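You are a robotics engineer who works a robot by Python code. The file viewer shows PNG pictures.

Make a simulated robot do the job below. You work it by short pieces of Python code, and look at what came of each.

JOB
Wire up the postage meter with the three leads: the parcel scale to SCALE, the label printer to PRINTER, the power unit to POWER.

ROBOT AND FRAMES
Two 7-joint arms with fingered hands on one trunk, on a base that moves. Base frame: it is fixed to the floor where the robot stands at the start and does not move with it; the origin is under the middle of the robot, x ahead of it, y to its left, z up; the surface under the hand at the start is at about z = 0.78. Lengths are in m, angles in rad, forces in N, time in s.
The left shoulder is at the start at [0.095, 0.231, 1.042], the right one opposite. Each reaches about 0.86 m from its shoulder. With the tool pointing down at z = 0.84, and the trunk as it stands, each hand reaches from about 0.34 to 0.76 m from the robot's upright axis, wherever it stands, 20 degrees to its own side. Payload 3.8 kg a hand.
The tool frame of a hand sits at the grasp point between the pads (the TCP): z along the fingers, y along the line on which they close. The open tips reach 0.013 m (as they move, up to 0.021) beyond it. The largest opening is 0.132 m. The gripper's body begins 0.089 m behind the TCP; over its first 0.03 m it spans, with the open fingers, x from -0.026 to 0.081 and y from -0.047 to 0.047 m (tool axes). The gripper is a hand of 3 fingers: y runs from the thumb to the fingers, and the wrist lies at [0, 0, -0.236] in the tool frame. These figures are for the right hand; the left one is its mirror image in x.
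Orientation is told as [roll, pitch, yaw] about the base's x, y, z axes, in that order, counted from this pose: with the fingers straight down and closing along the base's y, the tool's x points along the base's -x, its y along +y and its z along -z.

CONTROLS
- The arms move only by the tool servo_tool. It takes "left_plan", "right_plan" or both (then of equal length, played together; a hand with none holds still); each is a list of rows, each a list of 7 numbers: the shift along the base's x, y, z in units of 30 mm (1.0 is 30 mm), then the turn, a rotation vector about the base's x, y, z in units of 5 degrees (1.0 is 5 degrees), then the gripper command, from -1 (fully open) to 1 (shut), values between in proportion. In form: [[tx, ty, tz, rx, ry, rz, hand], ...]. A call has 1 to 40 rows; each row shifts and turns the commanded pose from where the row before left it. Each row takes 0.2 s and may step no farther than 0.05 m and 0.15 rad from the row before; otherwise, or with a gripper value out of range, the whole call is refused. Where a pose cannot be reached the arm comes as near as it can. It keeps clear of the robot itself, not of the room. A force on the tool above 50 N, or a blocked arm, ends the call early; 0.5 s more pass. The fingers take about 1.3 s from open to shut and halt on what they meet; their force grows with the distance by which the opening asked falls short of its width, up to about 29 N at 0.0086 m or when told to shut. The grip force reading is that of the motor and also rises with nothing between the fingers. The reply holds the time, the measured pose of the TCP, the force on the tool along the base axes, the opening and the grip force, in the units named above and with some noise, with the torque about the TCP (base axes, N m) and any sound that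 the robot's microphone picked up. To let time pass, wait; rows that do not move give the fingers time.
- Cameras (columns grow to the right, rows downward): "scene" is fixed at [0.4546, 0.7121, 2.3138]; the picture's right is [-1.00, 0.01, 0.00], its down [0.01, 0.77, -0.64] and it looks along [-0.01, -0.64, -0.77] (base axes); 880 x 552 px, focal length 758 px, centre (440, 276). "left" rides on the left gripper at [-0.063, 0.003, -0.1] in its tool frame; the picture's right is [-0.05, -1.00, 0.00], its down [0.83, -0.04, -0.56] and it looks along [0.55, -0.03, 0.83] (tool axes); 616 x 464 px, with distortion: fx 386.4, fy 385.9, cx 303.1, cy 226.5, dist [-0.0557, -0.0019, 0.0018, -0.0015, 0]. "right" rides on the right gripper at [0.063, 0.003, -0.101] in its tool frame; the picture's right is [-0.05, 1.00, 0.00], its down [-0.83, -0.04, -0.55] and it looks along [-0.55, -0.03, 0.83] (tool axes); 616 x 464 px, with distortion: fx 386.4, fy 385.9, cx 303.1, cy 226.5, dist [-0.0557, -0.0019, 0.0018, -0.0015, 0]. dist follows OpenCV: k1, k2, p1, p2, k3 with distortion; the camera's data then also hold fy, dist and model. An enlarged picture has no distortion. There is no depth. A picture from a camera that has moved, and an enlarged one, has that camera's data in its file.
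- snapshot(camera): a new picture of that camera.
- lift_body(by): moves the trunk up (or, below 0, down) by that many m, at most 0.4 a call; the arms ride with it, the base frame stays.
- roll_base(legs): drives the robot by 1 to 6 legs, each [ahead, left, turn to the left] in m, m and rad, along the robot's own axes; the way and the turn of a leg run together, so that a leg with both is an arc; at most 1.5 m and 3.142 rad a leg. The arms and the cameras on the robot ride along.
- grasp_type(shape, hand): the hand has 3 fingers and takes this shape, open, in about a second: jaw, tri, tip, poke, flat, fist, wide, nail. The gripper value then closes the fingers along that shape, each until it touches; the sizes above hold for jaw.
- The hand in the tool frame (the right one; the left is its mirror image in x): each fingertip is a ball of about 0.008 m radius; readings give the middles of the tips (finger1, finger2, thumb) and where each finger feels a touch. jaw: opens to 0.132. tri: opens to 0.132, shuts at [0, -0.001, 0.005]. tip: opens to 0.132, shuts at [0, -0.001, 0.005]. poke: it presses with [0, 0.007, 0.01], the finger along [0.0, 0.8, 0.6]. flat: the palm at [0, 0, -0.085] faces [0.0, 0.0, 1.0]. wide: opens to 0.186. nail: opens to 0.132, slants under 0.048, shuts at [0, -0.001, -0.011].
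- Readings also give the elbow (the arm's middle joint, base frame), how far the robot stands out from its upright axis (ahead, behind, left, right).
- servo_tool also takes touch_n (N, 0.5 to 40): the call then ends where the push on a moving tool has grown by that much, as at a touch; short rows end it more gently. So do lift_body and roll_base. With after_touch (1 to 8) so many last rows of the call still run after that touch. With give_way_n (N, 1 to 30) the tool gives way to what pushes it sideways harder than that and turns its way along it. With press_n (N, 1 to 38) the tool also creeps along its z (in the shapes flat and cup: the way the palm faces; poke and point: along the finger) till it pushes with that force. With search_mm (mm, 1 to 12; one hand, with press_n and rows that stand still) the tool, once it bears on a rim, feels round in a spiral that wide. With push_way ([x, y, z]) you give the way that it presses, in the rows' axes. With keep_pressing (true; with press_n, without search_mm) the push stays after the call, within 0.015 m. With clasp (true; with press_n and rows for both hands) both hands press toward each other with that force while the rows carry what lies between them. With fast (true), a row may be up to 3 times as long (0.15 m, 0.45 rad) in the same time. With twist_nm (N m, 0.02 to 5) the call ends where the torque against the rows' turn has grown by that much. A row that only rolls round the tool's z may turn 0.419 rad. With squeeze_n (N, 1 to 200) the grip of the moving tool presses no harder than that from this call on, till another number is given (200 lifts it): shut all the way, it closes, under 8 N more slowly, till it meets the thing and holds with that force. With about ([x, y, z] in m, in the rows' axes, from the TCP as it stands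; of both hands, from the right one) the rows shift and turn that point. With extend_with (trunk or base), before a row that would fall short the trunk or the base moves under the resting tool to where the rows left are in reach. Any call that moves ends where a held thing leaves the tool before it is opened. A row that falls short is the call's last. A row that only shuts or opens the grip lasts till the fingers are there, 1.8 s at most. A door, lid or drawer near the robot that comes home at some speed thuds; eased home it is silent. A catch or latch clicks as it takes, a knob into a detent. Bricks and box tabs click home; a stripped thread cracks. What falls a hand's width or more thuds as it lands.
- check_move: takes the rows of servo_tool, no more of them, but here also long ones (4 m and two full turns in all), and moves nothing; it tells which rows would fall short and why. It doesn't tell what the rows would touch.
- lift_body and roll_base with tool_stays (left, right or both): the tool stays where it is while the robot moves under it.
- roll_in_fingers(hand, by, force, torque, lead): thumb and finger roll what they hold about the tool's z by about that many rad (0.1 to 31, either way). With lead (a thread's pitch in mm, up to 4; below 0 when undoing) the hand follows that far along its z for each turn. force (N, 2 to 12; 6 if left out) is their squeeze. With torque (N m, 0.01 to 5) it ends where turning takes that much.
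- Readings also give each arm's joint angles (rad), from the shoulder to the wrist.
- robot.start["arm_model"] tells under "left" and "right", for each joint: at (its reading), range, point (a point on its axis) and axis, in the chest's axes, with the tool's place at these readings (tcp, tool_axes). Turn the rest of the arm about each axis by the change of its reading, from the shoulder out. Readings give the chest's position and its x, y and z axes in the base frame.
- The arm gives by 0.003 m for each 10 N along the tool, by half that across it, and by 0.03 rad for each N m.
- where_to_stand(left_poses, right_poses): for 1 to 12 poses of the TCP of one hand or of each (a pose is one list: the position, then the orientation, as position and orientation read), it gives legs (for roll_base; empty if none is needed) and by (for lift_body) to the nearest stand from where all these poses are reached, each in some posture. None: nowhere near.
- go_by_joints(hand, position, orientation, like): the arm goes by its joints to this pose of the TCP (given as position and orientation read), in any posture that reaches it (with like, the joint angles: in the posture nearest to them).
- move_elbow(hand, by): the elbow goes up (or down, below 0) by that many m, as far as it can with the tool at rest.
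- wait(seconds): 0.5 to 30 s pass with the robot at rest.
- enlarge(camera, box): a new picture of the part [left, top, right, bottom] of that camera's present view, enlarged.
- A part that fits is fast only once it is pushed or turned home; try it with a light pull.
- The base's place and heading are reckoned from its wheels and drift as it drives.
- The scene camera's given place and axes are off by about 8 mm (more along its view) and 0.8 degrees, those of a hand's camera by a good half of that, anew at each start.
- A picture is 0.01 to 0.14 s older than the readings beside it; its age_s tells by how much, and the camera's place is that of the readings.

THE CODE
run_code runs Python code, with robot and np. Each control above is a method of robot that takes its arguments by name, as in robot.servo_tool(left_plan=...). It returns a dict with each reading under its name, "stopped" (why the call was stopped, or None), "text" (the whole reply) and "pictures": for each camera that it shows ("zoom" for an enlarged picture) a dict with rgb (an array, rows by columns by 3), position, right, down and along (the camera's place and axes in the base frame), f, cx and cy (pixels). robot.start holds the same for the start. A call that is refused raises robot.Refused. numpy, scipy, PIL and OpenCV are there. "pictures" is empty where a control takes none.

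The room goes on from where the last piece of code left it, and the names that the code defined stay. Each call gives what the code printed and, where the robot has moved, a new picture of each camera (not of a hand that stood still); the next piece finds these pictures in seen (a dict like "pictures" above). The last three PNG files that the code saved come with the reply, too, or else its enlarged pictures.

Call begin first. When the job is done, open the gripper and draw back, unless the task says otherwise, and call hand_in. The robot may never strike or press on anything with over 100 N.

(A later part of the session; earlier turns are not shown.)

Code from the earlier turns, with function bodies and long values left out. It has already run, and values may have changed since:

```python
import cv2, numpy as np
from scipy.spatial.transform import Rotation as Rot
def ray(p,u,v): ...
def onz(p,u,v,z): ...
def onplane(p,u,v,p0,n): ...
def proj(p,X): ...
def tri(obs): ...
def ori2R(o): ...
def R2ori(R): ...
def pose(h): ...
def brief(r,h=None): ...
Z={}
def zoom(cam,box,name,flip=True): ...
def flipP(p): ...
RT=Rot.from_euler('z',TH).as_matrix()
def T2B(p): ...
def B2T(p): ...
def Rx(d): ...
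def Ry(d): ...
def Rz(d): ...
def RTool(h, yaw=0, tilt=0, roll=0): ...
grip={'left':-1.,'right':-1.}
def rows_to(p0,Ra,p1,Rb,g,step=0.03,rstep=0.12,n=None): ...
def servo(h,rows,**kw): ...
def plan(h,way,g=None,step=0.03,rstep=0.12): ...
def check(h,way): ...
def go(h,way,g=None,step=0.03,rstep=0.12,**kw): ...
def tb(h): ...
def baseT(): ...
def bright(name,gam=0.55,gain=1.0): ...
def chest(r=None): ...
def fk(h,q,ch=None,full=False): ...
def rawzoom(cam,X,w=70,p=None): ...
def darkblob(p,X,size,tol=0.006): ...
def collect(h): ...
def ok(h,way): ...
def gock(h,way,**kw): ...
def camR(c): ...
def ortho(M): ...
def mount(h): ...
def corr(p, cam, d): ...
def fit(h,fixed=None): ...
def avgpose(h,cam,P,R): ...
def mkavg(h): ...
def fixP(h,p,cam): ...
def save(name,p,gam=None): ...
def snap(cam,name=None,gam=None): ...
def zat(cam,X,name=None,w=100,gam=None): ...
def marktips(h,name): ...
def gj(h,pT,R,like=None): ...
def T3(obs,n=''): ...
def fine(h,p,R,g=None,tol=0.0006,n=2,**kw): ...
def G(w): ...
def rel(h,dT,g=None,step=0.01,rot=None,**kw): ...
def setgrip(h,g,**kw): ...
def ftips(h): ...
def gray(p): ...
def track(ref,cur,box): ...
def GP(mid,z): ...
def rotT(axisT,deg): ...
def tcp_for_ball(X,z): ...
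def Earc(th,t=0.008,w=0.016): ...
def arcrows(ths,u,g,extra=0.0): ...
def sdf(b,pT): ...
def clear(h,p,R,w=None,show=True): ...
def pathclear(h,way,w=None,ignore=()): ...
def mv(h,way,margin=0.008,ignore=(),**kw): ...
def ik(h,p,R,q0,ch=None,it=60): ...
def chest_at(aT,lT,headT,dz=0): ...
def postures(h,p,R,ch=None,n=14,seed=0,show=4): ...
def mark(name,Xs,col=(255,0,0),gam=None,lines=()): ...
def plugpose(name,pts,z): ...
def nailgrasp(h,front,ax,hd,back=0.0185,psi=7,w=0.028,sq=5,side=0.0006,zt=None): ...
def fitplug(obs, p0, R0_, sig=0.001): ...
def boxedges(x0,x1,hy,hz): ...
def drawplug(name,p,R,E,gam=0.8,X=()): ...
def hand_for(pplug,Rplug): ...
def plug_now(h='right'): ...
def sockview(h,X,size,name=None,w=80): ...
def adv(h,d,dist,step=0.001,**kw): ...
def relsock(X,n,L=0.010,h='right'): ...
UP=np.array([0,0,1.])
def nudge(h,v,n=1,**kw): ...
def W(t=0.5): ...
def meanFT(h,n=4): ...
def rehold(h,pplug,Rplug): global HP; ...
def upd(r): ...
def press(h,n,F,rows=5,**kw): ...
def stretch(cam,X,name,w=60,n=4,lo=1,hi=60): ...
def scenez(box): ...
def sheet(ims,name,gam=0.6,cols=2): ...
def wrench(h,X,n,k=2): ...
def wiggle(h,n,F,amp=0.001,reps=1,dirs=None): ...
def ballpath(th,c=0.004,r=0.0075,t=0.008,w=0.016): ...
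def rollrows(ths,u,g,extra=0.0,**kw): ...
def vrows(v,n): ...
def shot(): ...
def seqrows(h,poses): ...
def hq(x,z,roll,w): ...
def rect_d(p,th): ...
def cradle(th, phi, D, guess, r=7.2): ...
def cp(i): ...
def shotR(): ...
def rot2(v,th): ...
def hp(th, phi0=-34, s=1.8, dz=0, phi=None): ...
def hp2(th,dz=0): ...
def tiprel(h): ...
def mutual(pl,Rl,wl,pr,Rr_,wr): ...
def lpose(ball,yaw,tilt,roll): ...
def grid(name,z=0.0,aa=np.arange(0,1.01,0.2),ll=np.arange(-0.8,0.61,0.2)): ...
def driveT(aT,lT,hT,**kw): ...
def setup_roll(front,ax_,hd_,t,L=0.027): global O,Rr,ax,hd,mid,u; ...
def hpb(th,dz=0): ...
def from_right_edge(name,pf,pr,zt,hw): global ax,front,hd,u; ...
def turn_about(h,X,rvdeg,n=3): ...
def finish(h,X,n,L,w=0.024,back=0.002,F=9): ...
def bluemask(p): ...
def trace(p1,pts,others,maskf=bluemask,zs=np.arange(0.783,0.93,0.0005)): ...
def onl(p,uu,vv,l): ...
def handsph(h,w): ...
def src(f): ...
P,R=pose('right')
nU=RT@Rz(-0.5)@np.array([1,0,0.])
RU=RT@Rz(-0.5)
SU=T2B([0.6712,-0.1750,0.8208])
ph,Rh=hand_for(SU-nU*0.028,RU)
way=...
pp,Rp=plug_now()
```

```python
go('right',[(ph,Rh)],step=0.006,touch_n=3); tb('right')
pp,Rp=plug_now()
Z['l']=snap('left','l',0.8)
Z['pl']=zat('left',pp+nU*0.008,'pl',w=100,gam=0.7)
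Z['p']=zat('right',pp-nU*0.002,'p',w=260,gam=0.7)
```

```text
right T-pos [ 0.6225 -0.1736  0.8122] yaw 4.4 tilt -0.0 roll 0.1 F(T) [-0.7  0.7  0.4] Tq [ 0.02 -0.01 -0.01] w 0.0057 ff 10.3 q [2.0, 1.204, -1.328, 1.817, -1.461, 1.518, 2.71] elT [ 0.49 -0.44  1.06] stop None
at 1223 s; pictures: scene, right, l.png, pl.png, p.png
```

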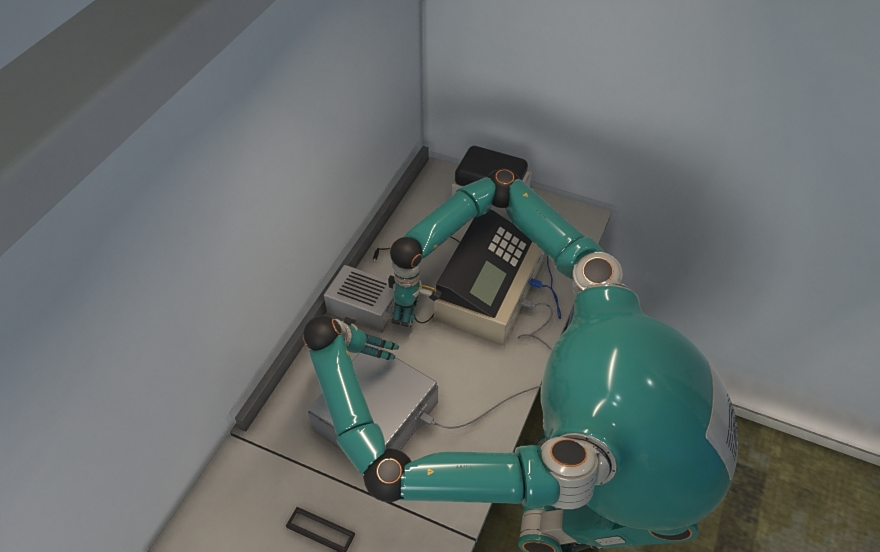

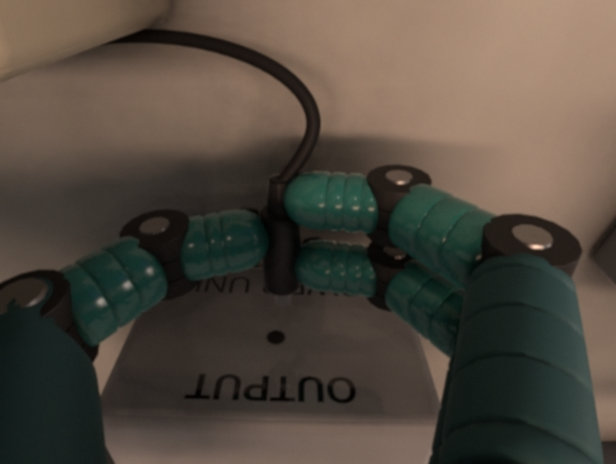

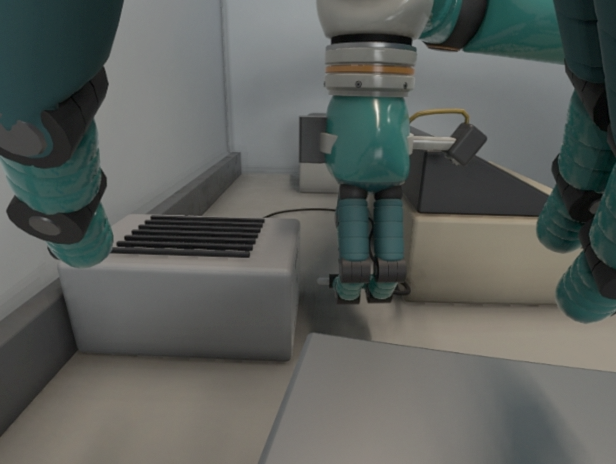

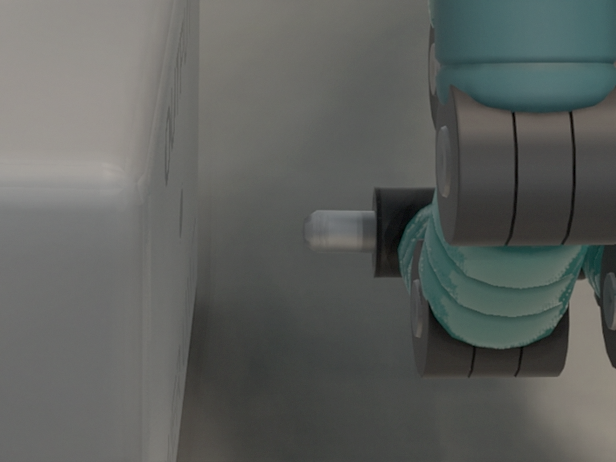

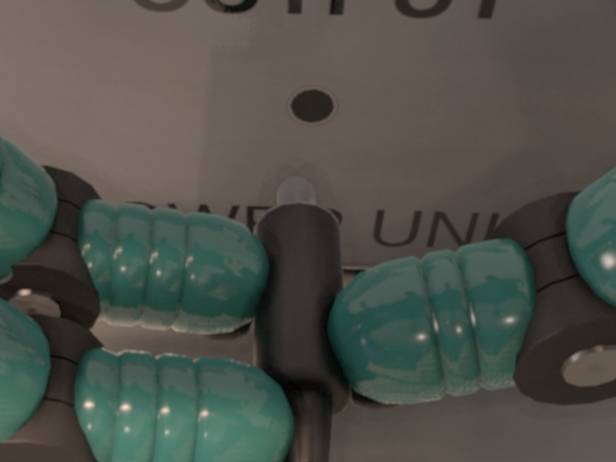

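```python
def ring(x,r,n=24): 
    t=np.linspace(0,2*np.pi,n+1); P_=np.c_[np.full(n+1,x),r*np.cos(t),r*np.sin(t)]/1000
    return [(P_[i],P_[i+1]) for i in range(n)]
EB=ring(0,5.7)+ring(-27.6,5.7)+ring(7.5,2.65,12)+ring(9.5,1.3,8)+ring(-37.5,2.7,12)
us=darkblob(Z['p'],SU,3.0e-5); print(us)
Xs,res=tri([(Z['p'],*us),(Z['pl'],181,213)]); print('sock',B2T(Xs),res,B2T(onz(Z['p'],*us,0.8208)))
Xf,res=tri([(Z['p'],298,236),(Z['pl'],375,232)]); print('front',B2T(Xf),res)
Xt,res=tri([(Z['p'],295.5,184),(Z['pl'],303,231)]); print('tip',B2T(Xt),res)
print('model',B2T(pp))
Z['p2']=zat('right',pp-nU*0.015,'p2',w=230,gam=0.55)
drawplug('p',pp,Rp,EB,gam=0.6,X=[SU]); drawplug('pl',pp,Rp,EB,gam=0.7,X=[SU])
```

```text
[311.926  105.5226]
sock [ 0.6683 -0.1754  0.8223] [0.000572313754486275, 0.0005723137544860652] [ 0.6693 -0.1753  0.8208]
front [ 0.6429 -0.1733  0.8212] [0.0007458088851816206, 0.0007458088851816677]
tip [ 0.6524 -0.1729  0.8214] [0.0005574844064973077, 0.0005574844064971208]
model [ 0.6441 -0.174   0.8217]
at 1226 s; pictures: p2.png, p.png, pl.png
```

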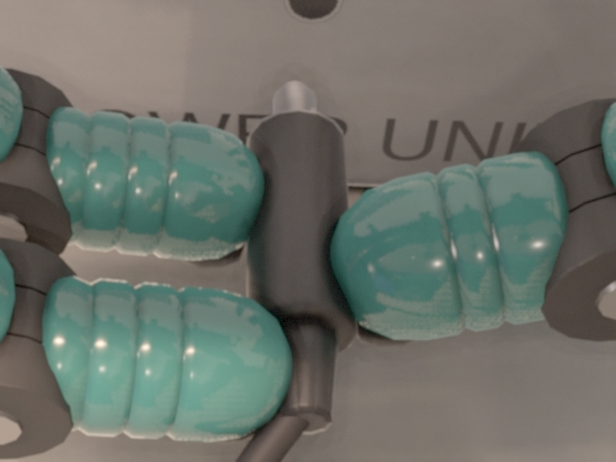

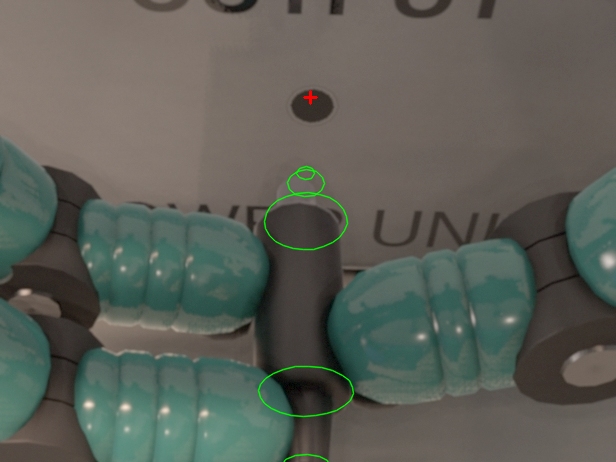

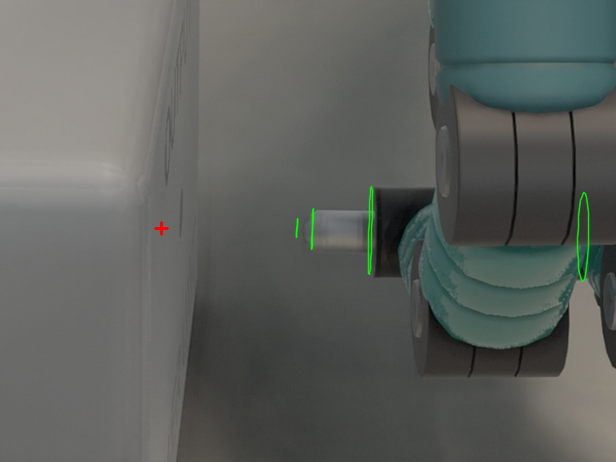

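```python
obs={'p2':[((0,0,0),(297.5,146)),((9.5,0,0),(294.3,89)),((-27.6,0,0),(303,326)),((-37.5,0,0),(306.5,411))],
     'pl':[((9.5,0,0),(303,231)),((0,0,0),(375,232)),((-7,0,0),(430,232.5))]}
pf,Rf=fitplug(obs,pp,Rp)
ax_=Rf[:,0]; print('axis T',B2T(ax_), np.degrees(np.arctan2(*B2T(ax_)[[1,0]])), np.degrees(np.arcsin(ax_[2])))
drawplug('p2',pf,Rf,EB,gam=0.6); drawplug('pl',pf,Rf,EB,gam=0.7)
```

```text
plug T [ 0.6437 -0.173   0.8203] roll 6.8 pitch(down+) 2.5 hd 0.9 rms mm 0.19 off [-0.6 -0.5  1.3]
axis T [ 0.9989  0.0155 -0.0434] 0.887558199762017 -2.4875038664396625
at 1226 s; pictures: p2.png, pl.png
```

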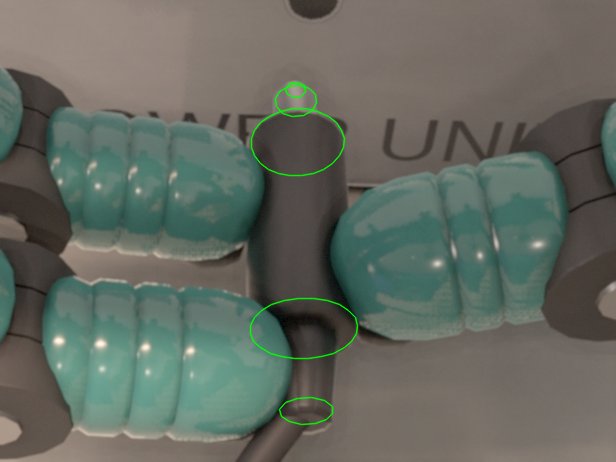

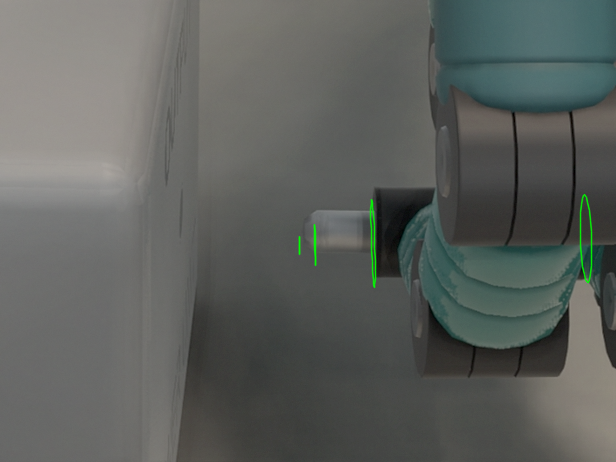

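```python
Rp_=RT@Rz(0.9)@Ry(1.0)
rehold('right',Xt-Rp_[:,0]*0.0095,Rp_)
SU=Xs.copy(); RU=RT@Rz(-0.6); nU=RU[:,0]; LB=0.0095
pp,Rp=plug_now()
turn_about('right',pp,np.degrees(Rot.from_matrix(RU@Rp.T).as_rotvec()),n=2); W(0.5); relsock(SU,nU,LB)
pp,Rp=plug_now(); d=(SU-nU*(LB+0.003))-pp; nudge('right',d,n=7,touch_n=3); W(0.5); relsock(SU,nU,LB); tb('right')
pp,Rp=plug_now()
Z['pl']=zat('left',SU-nU*0.004,'pl',w=70,gam=0.7)
Z['p']=zat('right',SU-nU*0.004,'p',w=130,gam=0.6)
```

```text
nose rel socket mm: in -15.7 left 1.9 up 0.0 | F in -0.3 left -0.2 up -0.2 | None []
nose rel socket mm: in -3.1 left -0.8 up -0.8 | F in -0.2 left 0.6 up -0.1 | None []
right T-pos [ 0.6355 -0.176   0.8117] yaw 2.7 tilt 1.1 roll -0.2 F(T) [ 0.  -0.5 -0.5] Tq [ 0.04 -0.01 -0.01] w 0.0057 ff 9.9 q [2.002, 1.194, -1.33, 1.785, -1.482, 1.518, 2.716] elT [ 0.49 -0.44  1.06] stop None
at 1230 s; pictures: scene, right, pl.png, p.png
```

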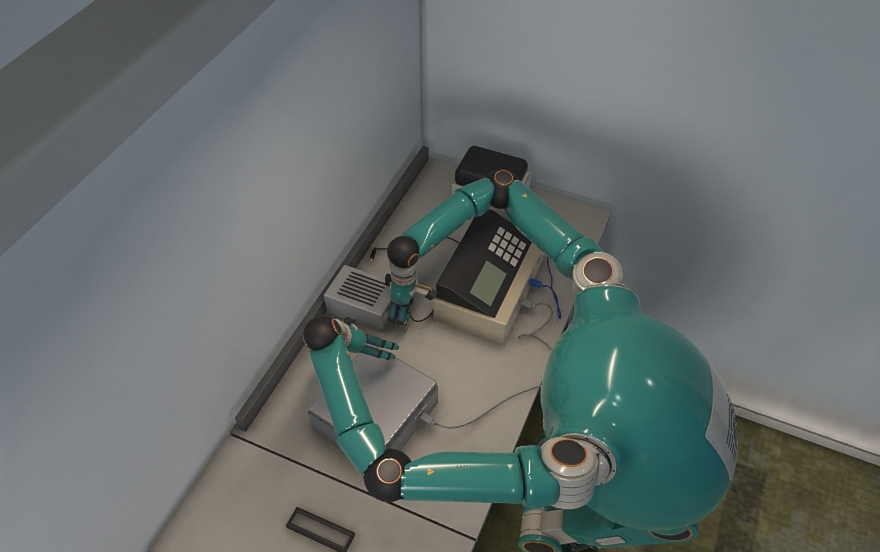

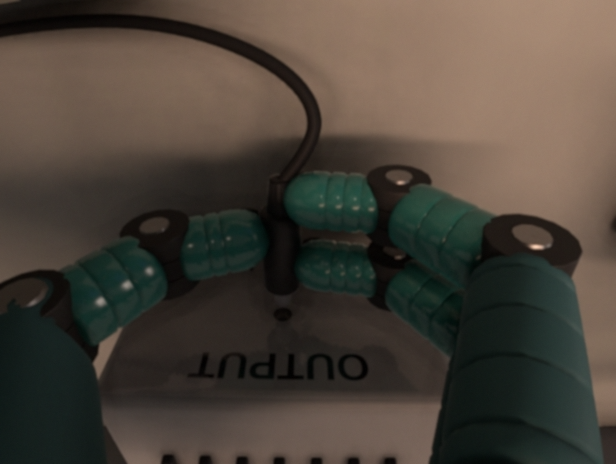

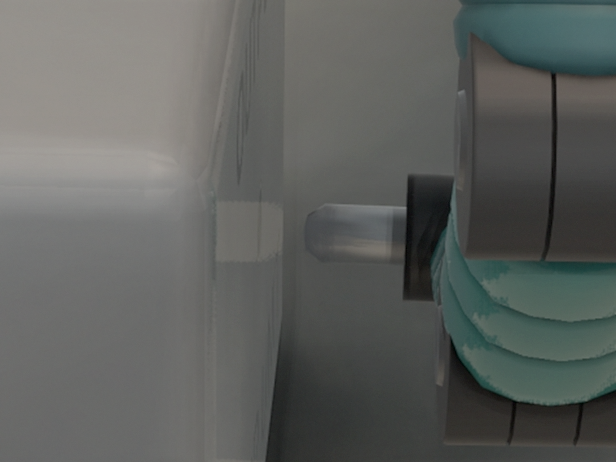

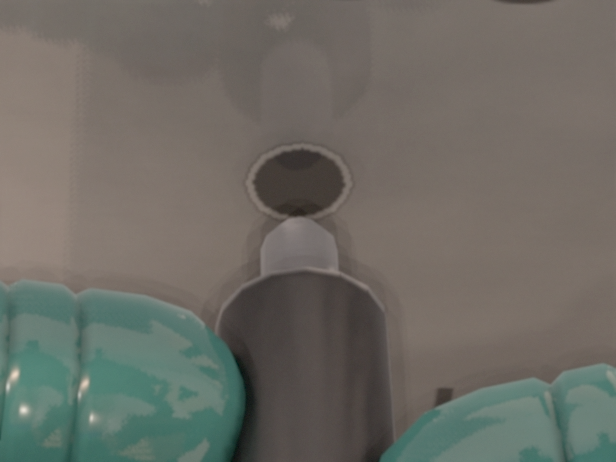

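```python
nudge('right',UP*0.001+np.array([-nU[1],nU[0],0])*0.0002); W(0.5); relsock(SU,nU,LB)
adv('right',nU,0.011,step=0.0005,touch_n=3); relsock(SU,nU,LB)
wrench('right',SU,nU); relsock(SU,nU,LB)
Z['pl']=zat('left',SU-nU*0.004,'pl',w=70,gam=0.7)
Z['p']=zat('right',SU-nU*0.004,'p',w=130,gam=0.6)
```

```text
nose rel socket mm: in -3.2 left -0.1 up 1.3 | F in 0.5 left -0.1 up -0.1 | None []
nose rel socket mm: in 2.8 left 1.1 up 1.0 | F in -0.2 left -0.9 up -0.4 | stopped in row 15 (right hand): the force on the tool changed by as much as was asked; the commanded pose now lies on the row's line, as far along as the tool got []
at mouth F(in,left,up) [-0.4 -0.4 -0.1] T [-0.011 -0.007  0.016]
nose rel socket mm: in 2.8 left 1.1 up 0.9 | F in -0.3 left -0.4 up 0.1 | None []
at 1235 s; pictures: scene, right, pl.png, p.png
```

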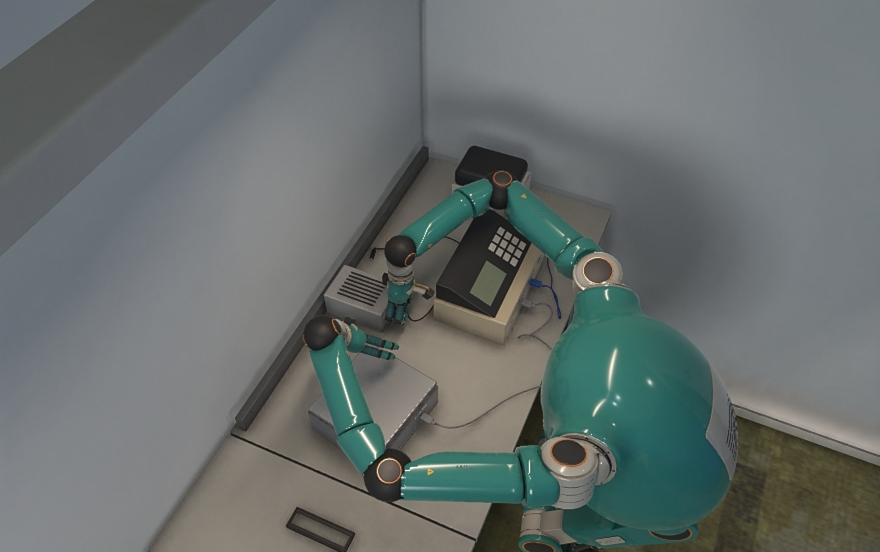

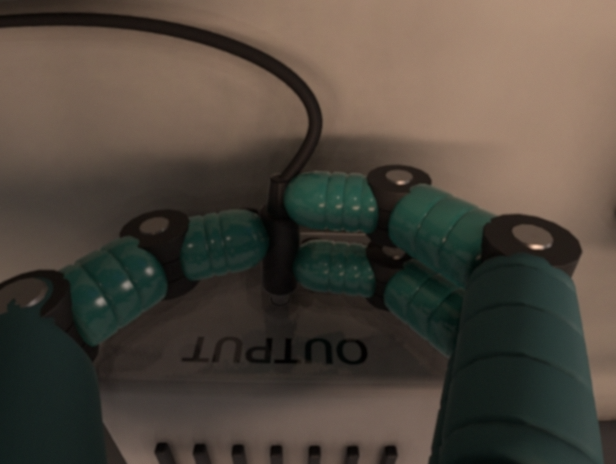

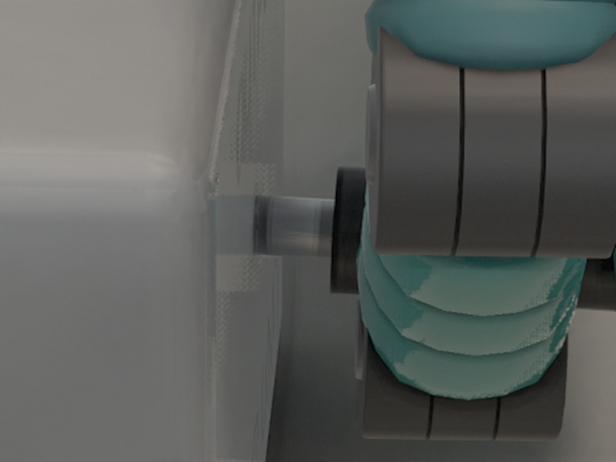

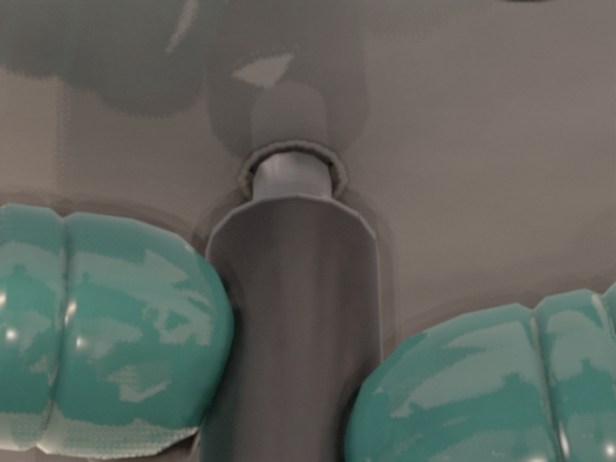

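```python
press('right',nU,3.5,rows=8); relsock(SU,nU,LB); wrench('right',SU,nU)
servo('right',[[0,0,0,0,0,0,1]]*2,squeeze_n=16); ftips('right')
press('right',nU,7,rows=8); relsock(SU,nU,LB); wrench('right',SU,nU); tb('right')
Z['pl']=zat('left',SU-nU*0.004,'pl',w=70,gam=0.7)
Z['p']=zat('right',SU-nU*0.010,'p',w=200,gam=0.6)
```

```text
nose rel socket mm: in 3.3 left 0.7 up 0.7 | F in -2.7 left -0.2 up -0.1 | None []
at mouth F(in,left,up) [-3.4 -0.1 -0.1] T [-0.02  -0.014 -0.025]
[[0.0117, 0.0087, -0.0104], [-0.0117, 0.0091, -0.0111], [0.0001, -0.0124, -0.0119]] ['right_touch: [[0.0099, 0.0046, -0.0082], [-0.0117, 0.006, -0.0101], [-0.0008, -0.0063, -0.0098]]']
nose rel socket mm: in 5.4 left 1.7 up 1.1 | F in -5.6 left -0.5 up -0.0 | None []
at mouth F(in,left,up) [-7.5 -0.7  0.3] T [-0.01  -0.002 -0.005]
right T-pos [ 0.6441 -0.1736  0.8136] yaw 2.6 tilt 1.1 roll -0.3 F(T) [-6.7 -0.2  0. ] Tq [-0.02 -0.08 -0.03] w 0.0043 ff 16.2 q [2.002, 1.176, -1.328, 1.74, -1.482, 1.524, 2.688] elT [ 0.5  -0.43  1.06] stop None
at 1242 s; pictures: scene, pl.png, p.png
```

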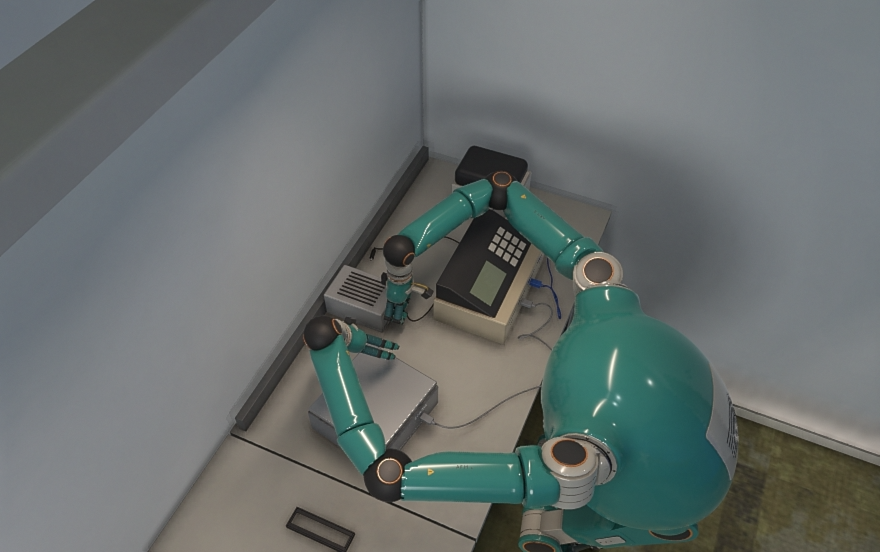

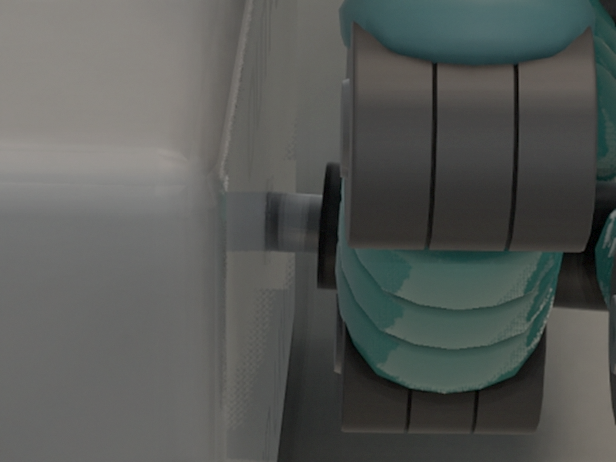

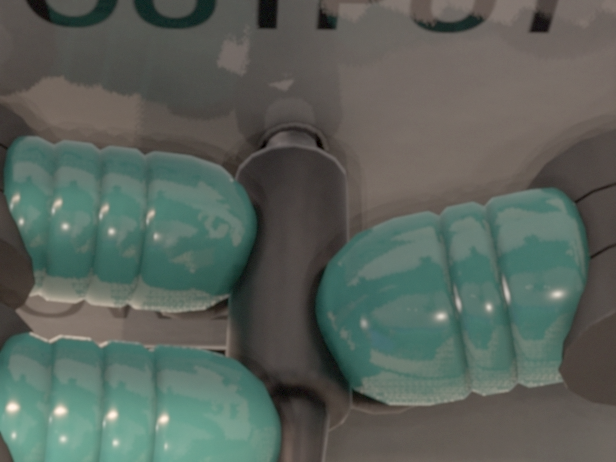

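```python
press('right',nU,10,rows=8); relsock(SU,nU,LB); wrench('right',SU,nU)
wiggle('right',nU,11,amp=0.0008); relsock(SU,nU,LB); wrench('right',SU,nU); tb('right'); ftips('right')
Z['pl']=zat('left',SU-nU*0.004,'pl',w=70,gam=0.7)
Z['p']=zat('right',SU-nU*0.010,'p',w=200,gam=0.6)
```

```text
nose rel socket mm: in 6.8 left 2.8 up -0.1 | F in -8.6 left -0.7 up 0.2 | None []
at mouth F(in,left,up) [-10.7  -0.5   0.2] T [0.002 0.002 0.009]
>> ['heard: snap']
nose rel socket mm: in 10.9 left 0.5 up 0.0 | F in -10.6 left 0.1 up 1.4 | None ['heard: snap']
at mouth F(in,left,up) [-9.1  0.   0.7] T [-0.005  0.043  0.036]
right T-pos [ 0.6495 -0.175   0.8126] yaw 2.9 tilt 1.0 roll -0.3 F(T) [-9.   0.2  1.3] Tq [-0.   -0.07  0.06] w 0.0042 ff 15.7 q [2.002, 1.169, -1.326, 1.716, -1.482, 1.527, 2.669] elT [ 0.49 -0.43  1.06] stop None
[[0.0117, 0.0087, -0.0104], [-0.0117, 0.0091, -0.0111], [0.0001, -0.0124, -0.0119]] ['right_touch: [[0.0092, 0.0047, -0.0062], [-0.0115, 0.0043, -0.0097], [-0.0015, -0.0053, -0.0093]]']
at 1249 s; pictures: scene, right, pl.png, p.png
```

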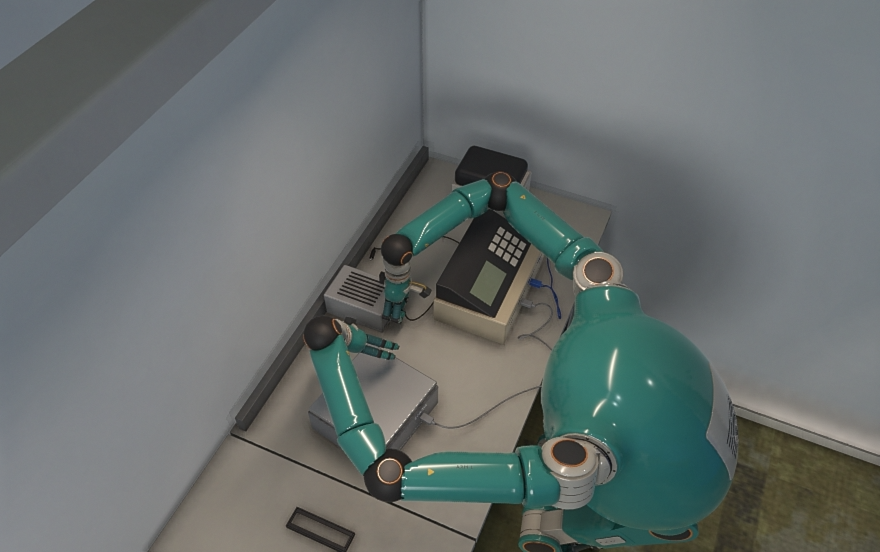

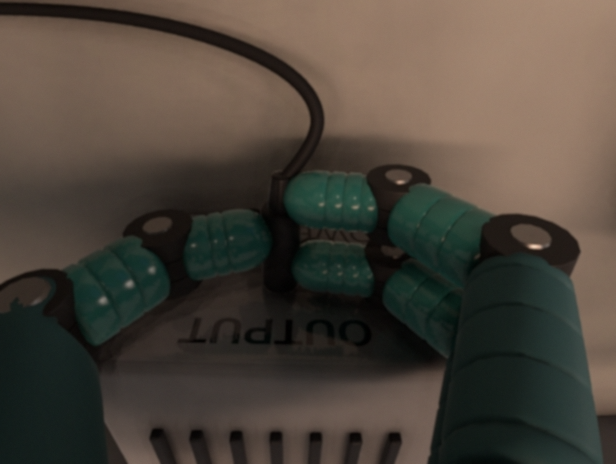

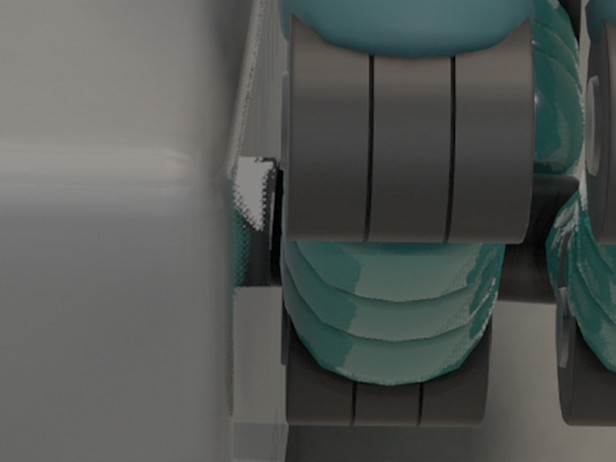

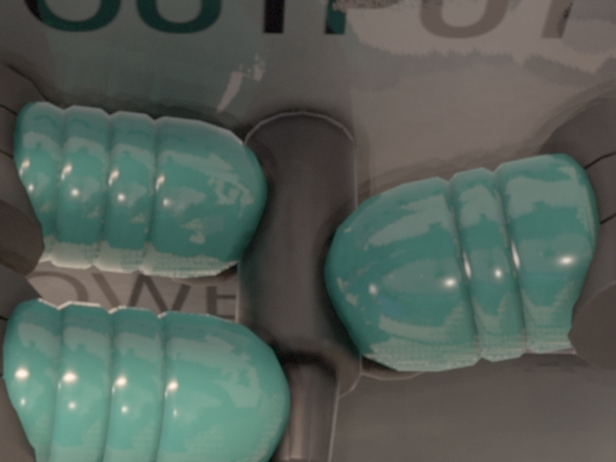

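```python
finish('right',SU,nU,LB,w=0.026,back=0.003,F=9)
nudge('right',UP*0.03-nU*0.004,n=6,touch_n=3); tb('right')
Z['pl']=zat('left',SU-nU*0.015,'pl',w=110,gam=0.7)
Z['p']=zat('right',SU-nU*0.015,'p',w=200,gam=0.6)
```

```text
nose rel socket mm: in 9.5 left 1.7 up 0.9 | F in 2.6 left -0.6 up -0.2 | None []
at mouth F(in,left,up) [ 2.8 -0.8 -0.1] T [-0.002  0.008 -0.004]
nose rel socket mm: in 9.7 left 1.5 up -0.1 | F in -8.7 left -1.2 up 0.5 | None []
at mouth F(in,left,up) [-0.2 -0.5  0.3] T [-0.     0.01  -0.009]
right T-pos [ 0.6463 -0.1734  0.8138] yaw 2.6 tilt 1.0 roll -0.2 F(T) [0.1 0.3 0.9] Tq [ 0.   -0.01 -0.01] w 0.0243 ff 0.0 q [1.998, 1.175, -1.319, 1.733, -1.485, 1.529, 2.684] elT [ 0.5  -0.43  1.06] stop None
[[0.0118, 0.0214, -0.0113], [-0.0116, 0.0203, -0.0105], [0.0006, -0.022, -0.0121]] []
right T-pos [ 0.6422 -0.1742  0.8429] yaw 2.6 tilt 1.0 roll -0.2 F(T) [ 0.2 -0.8 -0.2] Tq [ 0.06 -0.03 -0.01] w 0.0245 ff 0.0 q [2.042, 1.189, -1.292, 1.742, -1.445, 1.585, 2.691] elT [ 0.5  -0.44  1.07] stop None
at 1261 s; pictures: scene, right, pl.png, p.png
```

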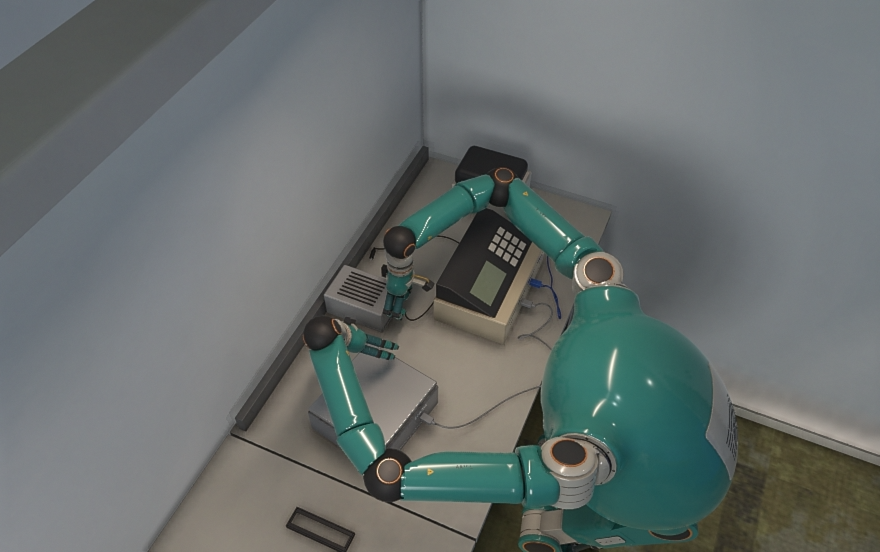

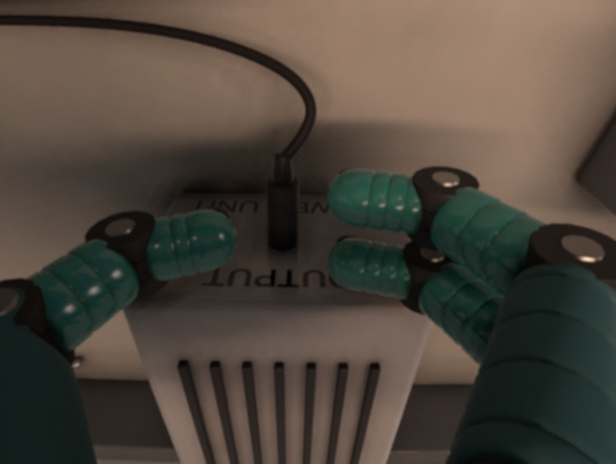

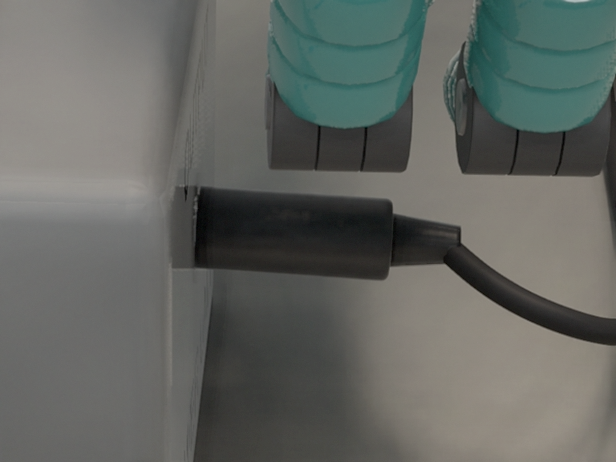

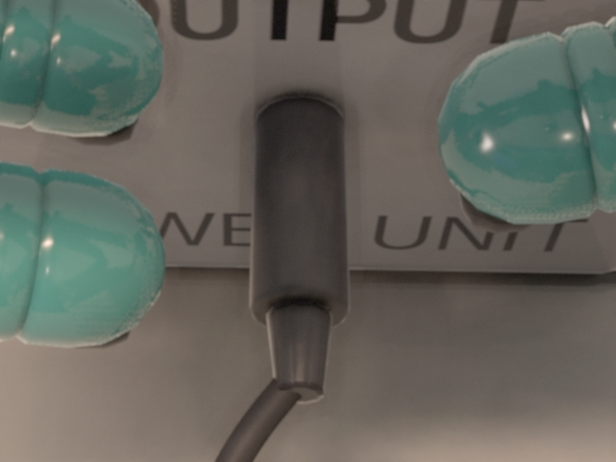

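```python
mv('right',[(T2B([0.645,-0.18,0.92]),RTool('right',3,0)),(T2B([0.68,-0.33,0.96]),RTool('right',0,0))],step=0.02)
upd(robot.grasp_type(shape='jaw',hand='right')); grip['right']=-1
Z['r']=snap('right','r',0.8)
Z['sc']=zat('scene',T2B([0.68,-0.33,0.79]),'sc',w=220,gam=0.8)
```

```text
right path [(0.0092, 'power', 'mid'), (0.0184, 'meter3', 'cam'), (0.0432, 'meter2', 'cam')]
right T-pos [ 0.6805 -0.3317  0.9591] yaw 0.1 tilt -0.1 roll 0.3 F(T) [ 1.2  0.3 -0.2] Tq [-0.01  0.02  0.  ] w 0.0245 ff 0.1 q [2.131, 1.435, -1.204, 1.456, -1.358, 1.84, 2.271] elT [ 0.45 -0.49  1.11] stop None
at 1265 s; pictures: scene, right, r.png, sc.png
```

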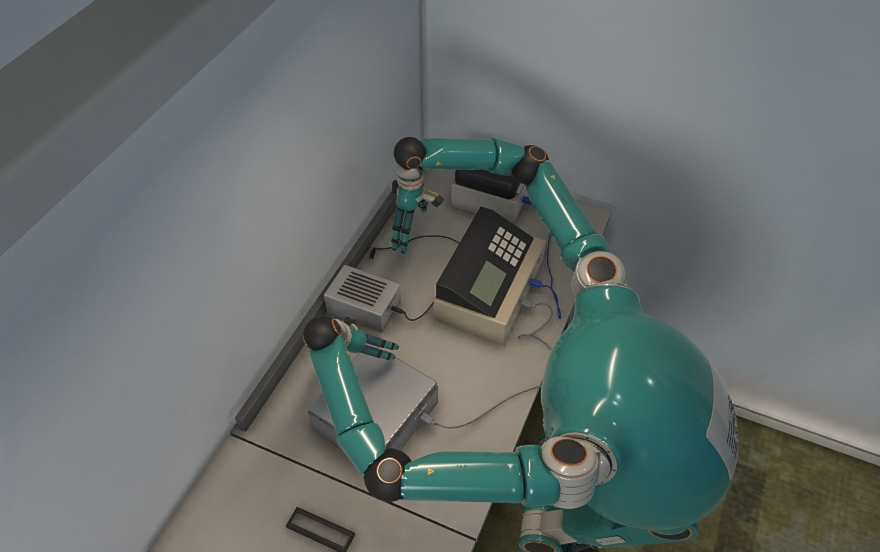

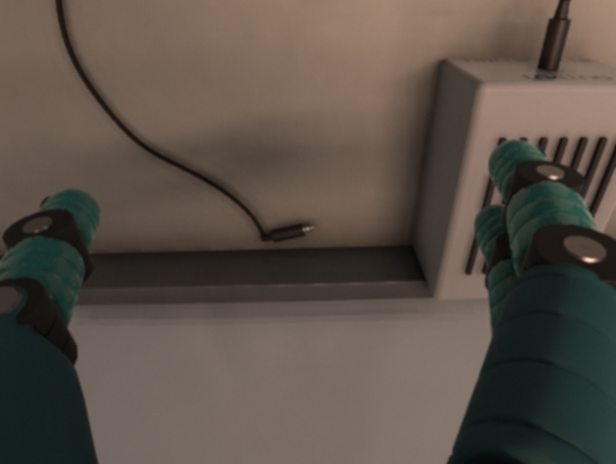

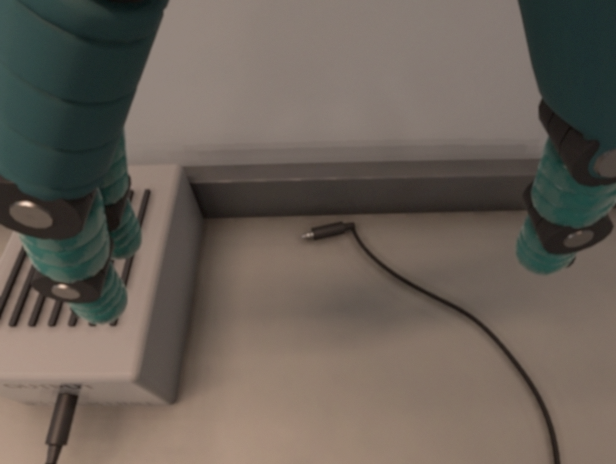

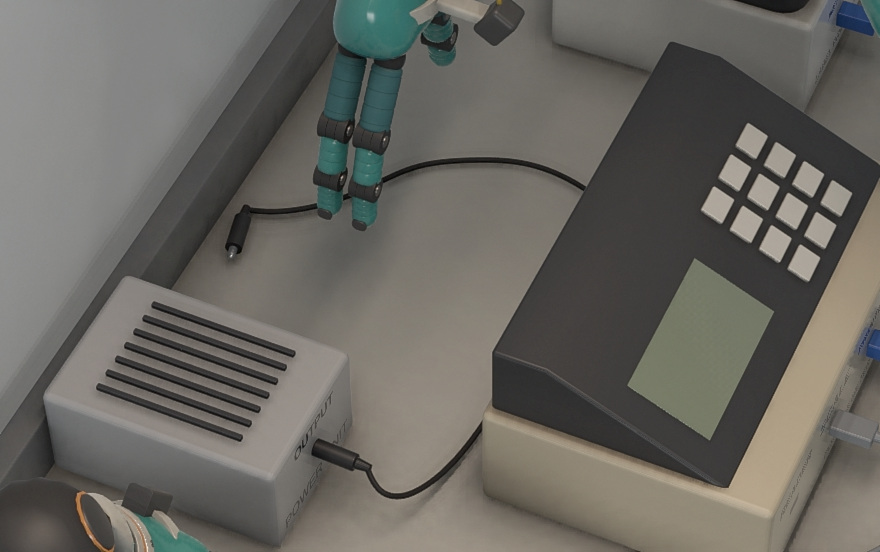

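```python
mv('right',[(T2B([0.750,-0.1778,0.93]),RTool('right',-1.0,0)),(T2B([0.750,-0.1778,0.88]),RTool('right',-1.0,0))],step=0.02,margin=0.004)
Z['r']=snap('right','r',0.8)
go('right',[(T2B([0.750,-0.1778,0.840]),RTool('right',-1.0,0))],step=0.005,touch_n=3); tb('right')
servo('right',[[0,0,0,0,0,0,1]]*1,squeeze_n=7); tb('right'); ftips('right')
```

```text
right path [(0.0179, 'power', 'tip'), (0.056, 'back', 'wrist'), (0.0796, 'rail', 'tip')]
right T-pos [ 0.7484 -0.1793  0.8782] yaw -1.1 tilt 0.1 roll -0.2 F(T) [-0.1  0.6  0.3] Tq [ 0.03 -0.01 -0.02] w 0.1316 ff 0.1 q [2.103, 0.965, -1.26, 1.129, -1.492, 1.709, 2.382] elT [ 0.52 -0.37  1.07] stop None
right T-pos [ 0.7503 -0.1777  0.8414] yaw -1.1 tilt 0.2 roll -0.1 F(T) [-0.2  0.1  0.4] Tq [-0.01 -0.02 -0.06] w 0.1316 ff 0.1 q [2.077, 0.963, -1.325, 1.147, -1.48, 1.625, 2.388] elT [ 0.52 -0.37  1.06] stop None
right T-pos [ 0.7503 -0.1777  0.8414] yaw -1.1 tilt 0.1 roll -0.1 F(T) [-0.3  1.1  0.2] Tq [ 0.01 -0.03 -0.01] w 0.1084 ff 7.2 q [2.077, 0.963, -1.323, 1.147, -1.478, 1.623, 2.388] elT [ 0.52 -0.37  1.06] stop None
[[0.0124, 0.0614, 0.0062], [-0.0124, 0.0616, 0.0058], [-0.0002, -0.0617, 0.0056]] ['right_touch: [[0.0112, 0.0548, 0.0067], [-0.0127, 0.0549, 0.0058], [-0.0002, -0.0547, 0.0027]]']
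at 1271 s; pictures: scene, right, r.png
```

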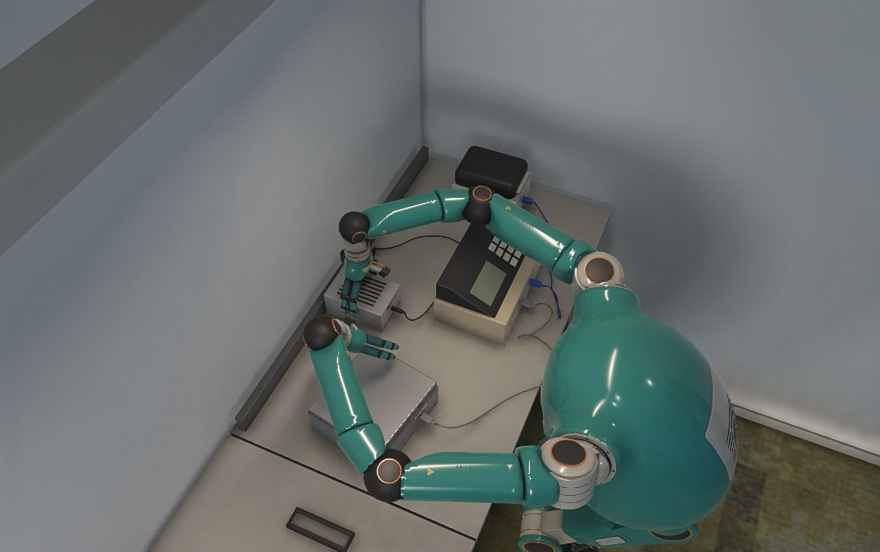

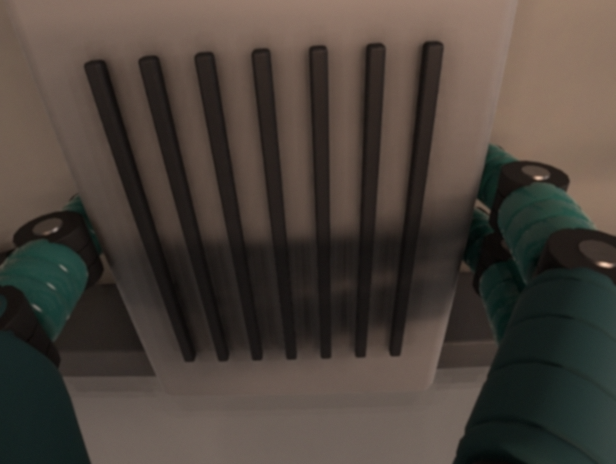

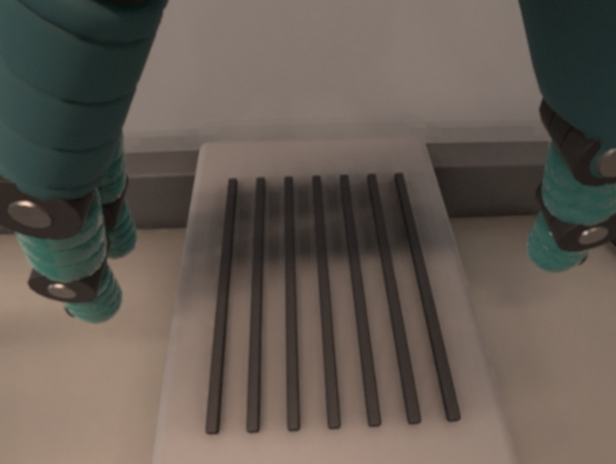

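```python
servo('right',[[0,0,0,0,0,0,1]]*3,squeeze_n=27); tb('right')
rel('right',[0,0,0.0045],step=0.0015); r=W(0.5); print(B2T(r['right_mean force']).round(1))
rel('right',[-0.018,-0.012,0],step=0.003); tb('right')
rel('right',[-0.008,-0.045,0],step=0.003); tb('right'); ftips('right')
Z['l']=snap('left','l',0.8)
```

```text
right T-pos [ 0.7503 -0.1781  0.8413] yaw -1.1 tilt 0.2 roll -0.2 F(T) [-0.2 -0.8 -0.8] Tq [0.04 0.04 0.02] w 0.1056 ff 27.3 q [2.077, 0.965, -1.323, 1.148, -1.478, 1.623, 2.388] elT [ 0.52 -0.37  1.06] stop None
[-1.   0.3 -9.3]
right T-pos [ 0.7352 -0.1864  0.8412] yaw -1.1 tilt 0.3 roll -0.0 F(T) [ 5.4  3.1 -8.7] Tq [-0.01 -0.   -0.08] w 0.1049 ff 27.2 q [2.061, 1.037, -1.312, 1.271, -1.471, 1.618, 2.438] elT [ 0.51 -0.39  1.06] stop None
right T-pos [ 0.7254 -0.2292  0.8435] yaw -1.0 tilt 0.2 roll 0.1 F(T) [ 1.2  7.3 -7.7] Tq [-0.02 -0.02 -0.05] w 0.1048 ff 26.9 q [2.028, 1.155, -1.297, 1.356, -1.457, 1.614, 2.402] elT [ 0.5  -0.43  1.06] stop None
[[0.0124, 0.0608, 0.0061], [-0.0121, 0.0613, 0.0061], [-0.0005, -0.0594, 0.0048]] ['right_touch: [[0.012, 0.0555, 0.0058], [-0.0123, 0.056, 0.006], [0.0, -0.0539, 0.0019]]']
at 1279 s; pictures: scene, right, l.png
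```

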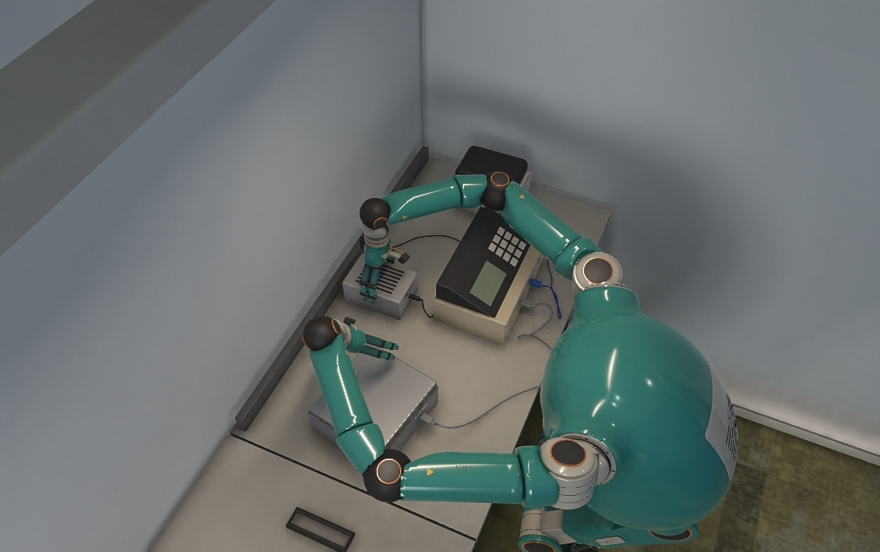

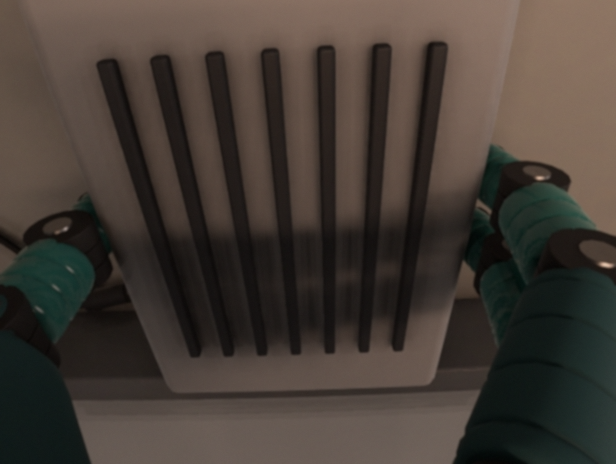

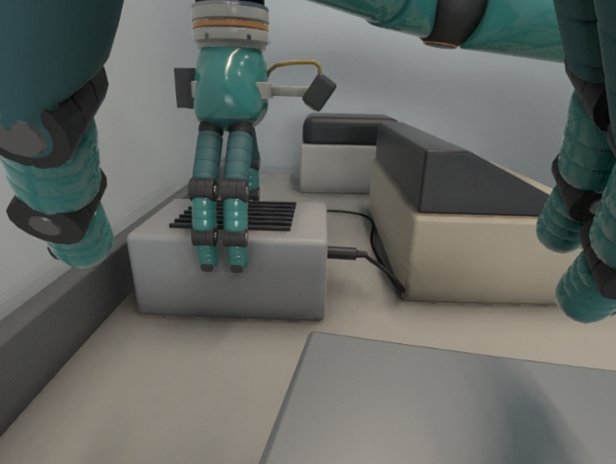

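```python
Z['pl']=zat('left',T2B([0.60,-0.25,0.81]),'pl',w=180,gam=0.6)
Z['sc']=zat('scene',T2B([0.62,-0.26,0.80]),'sc',w=150,gam=0.7)
```

```text
at 1279 s; pictures: pl.png, sc.png
```

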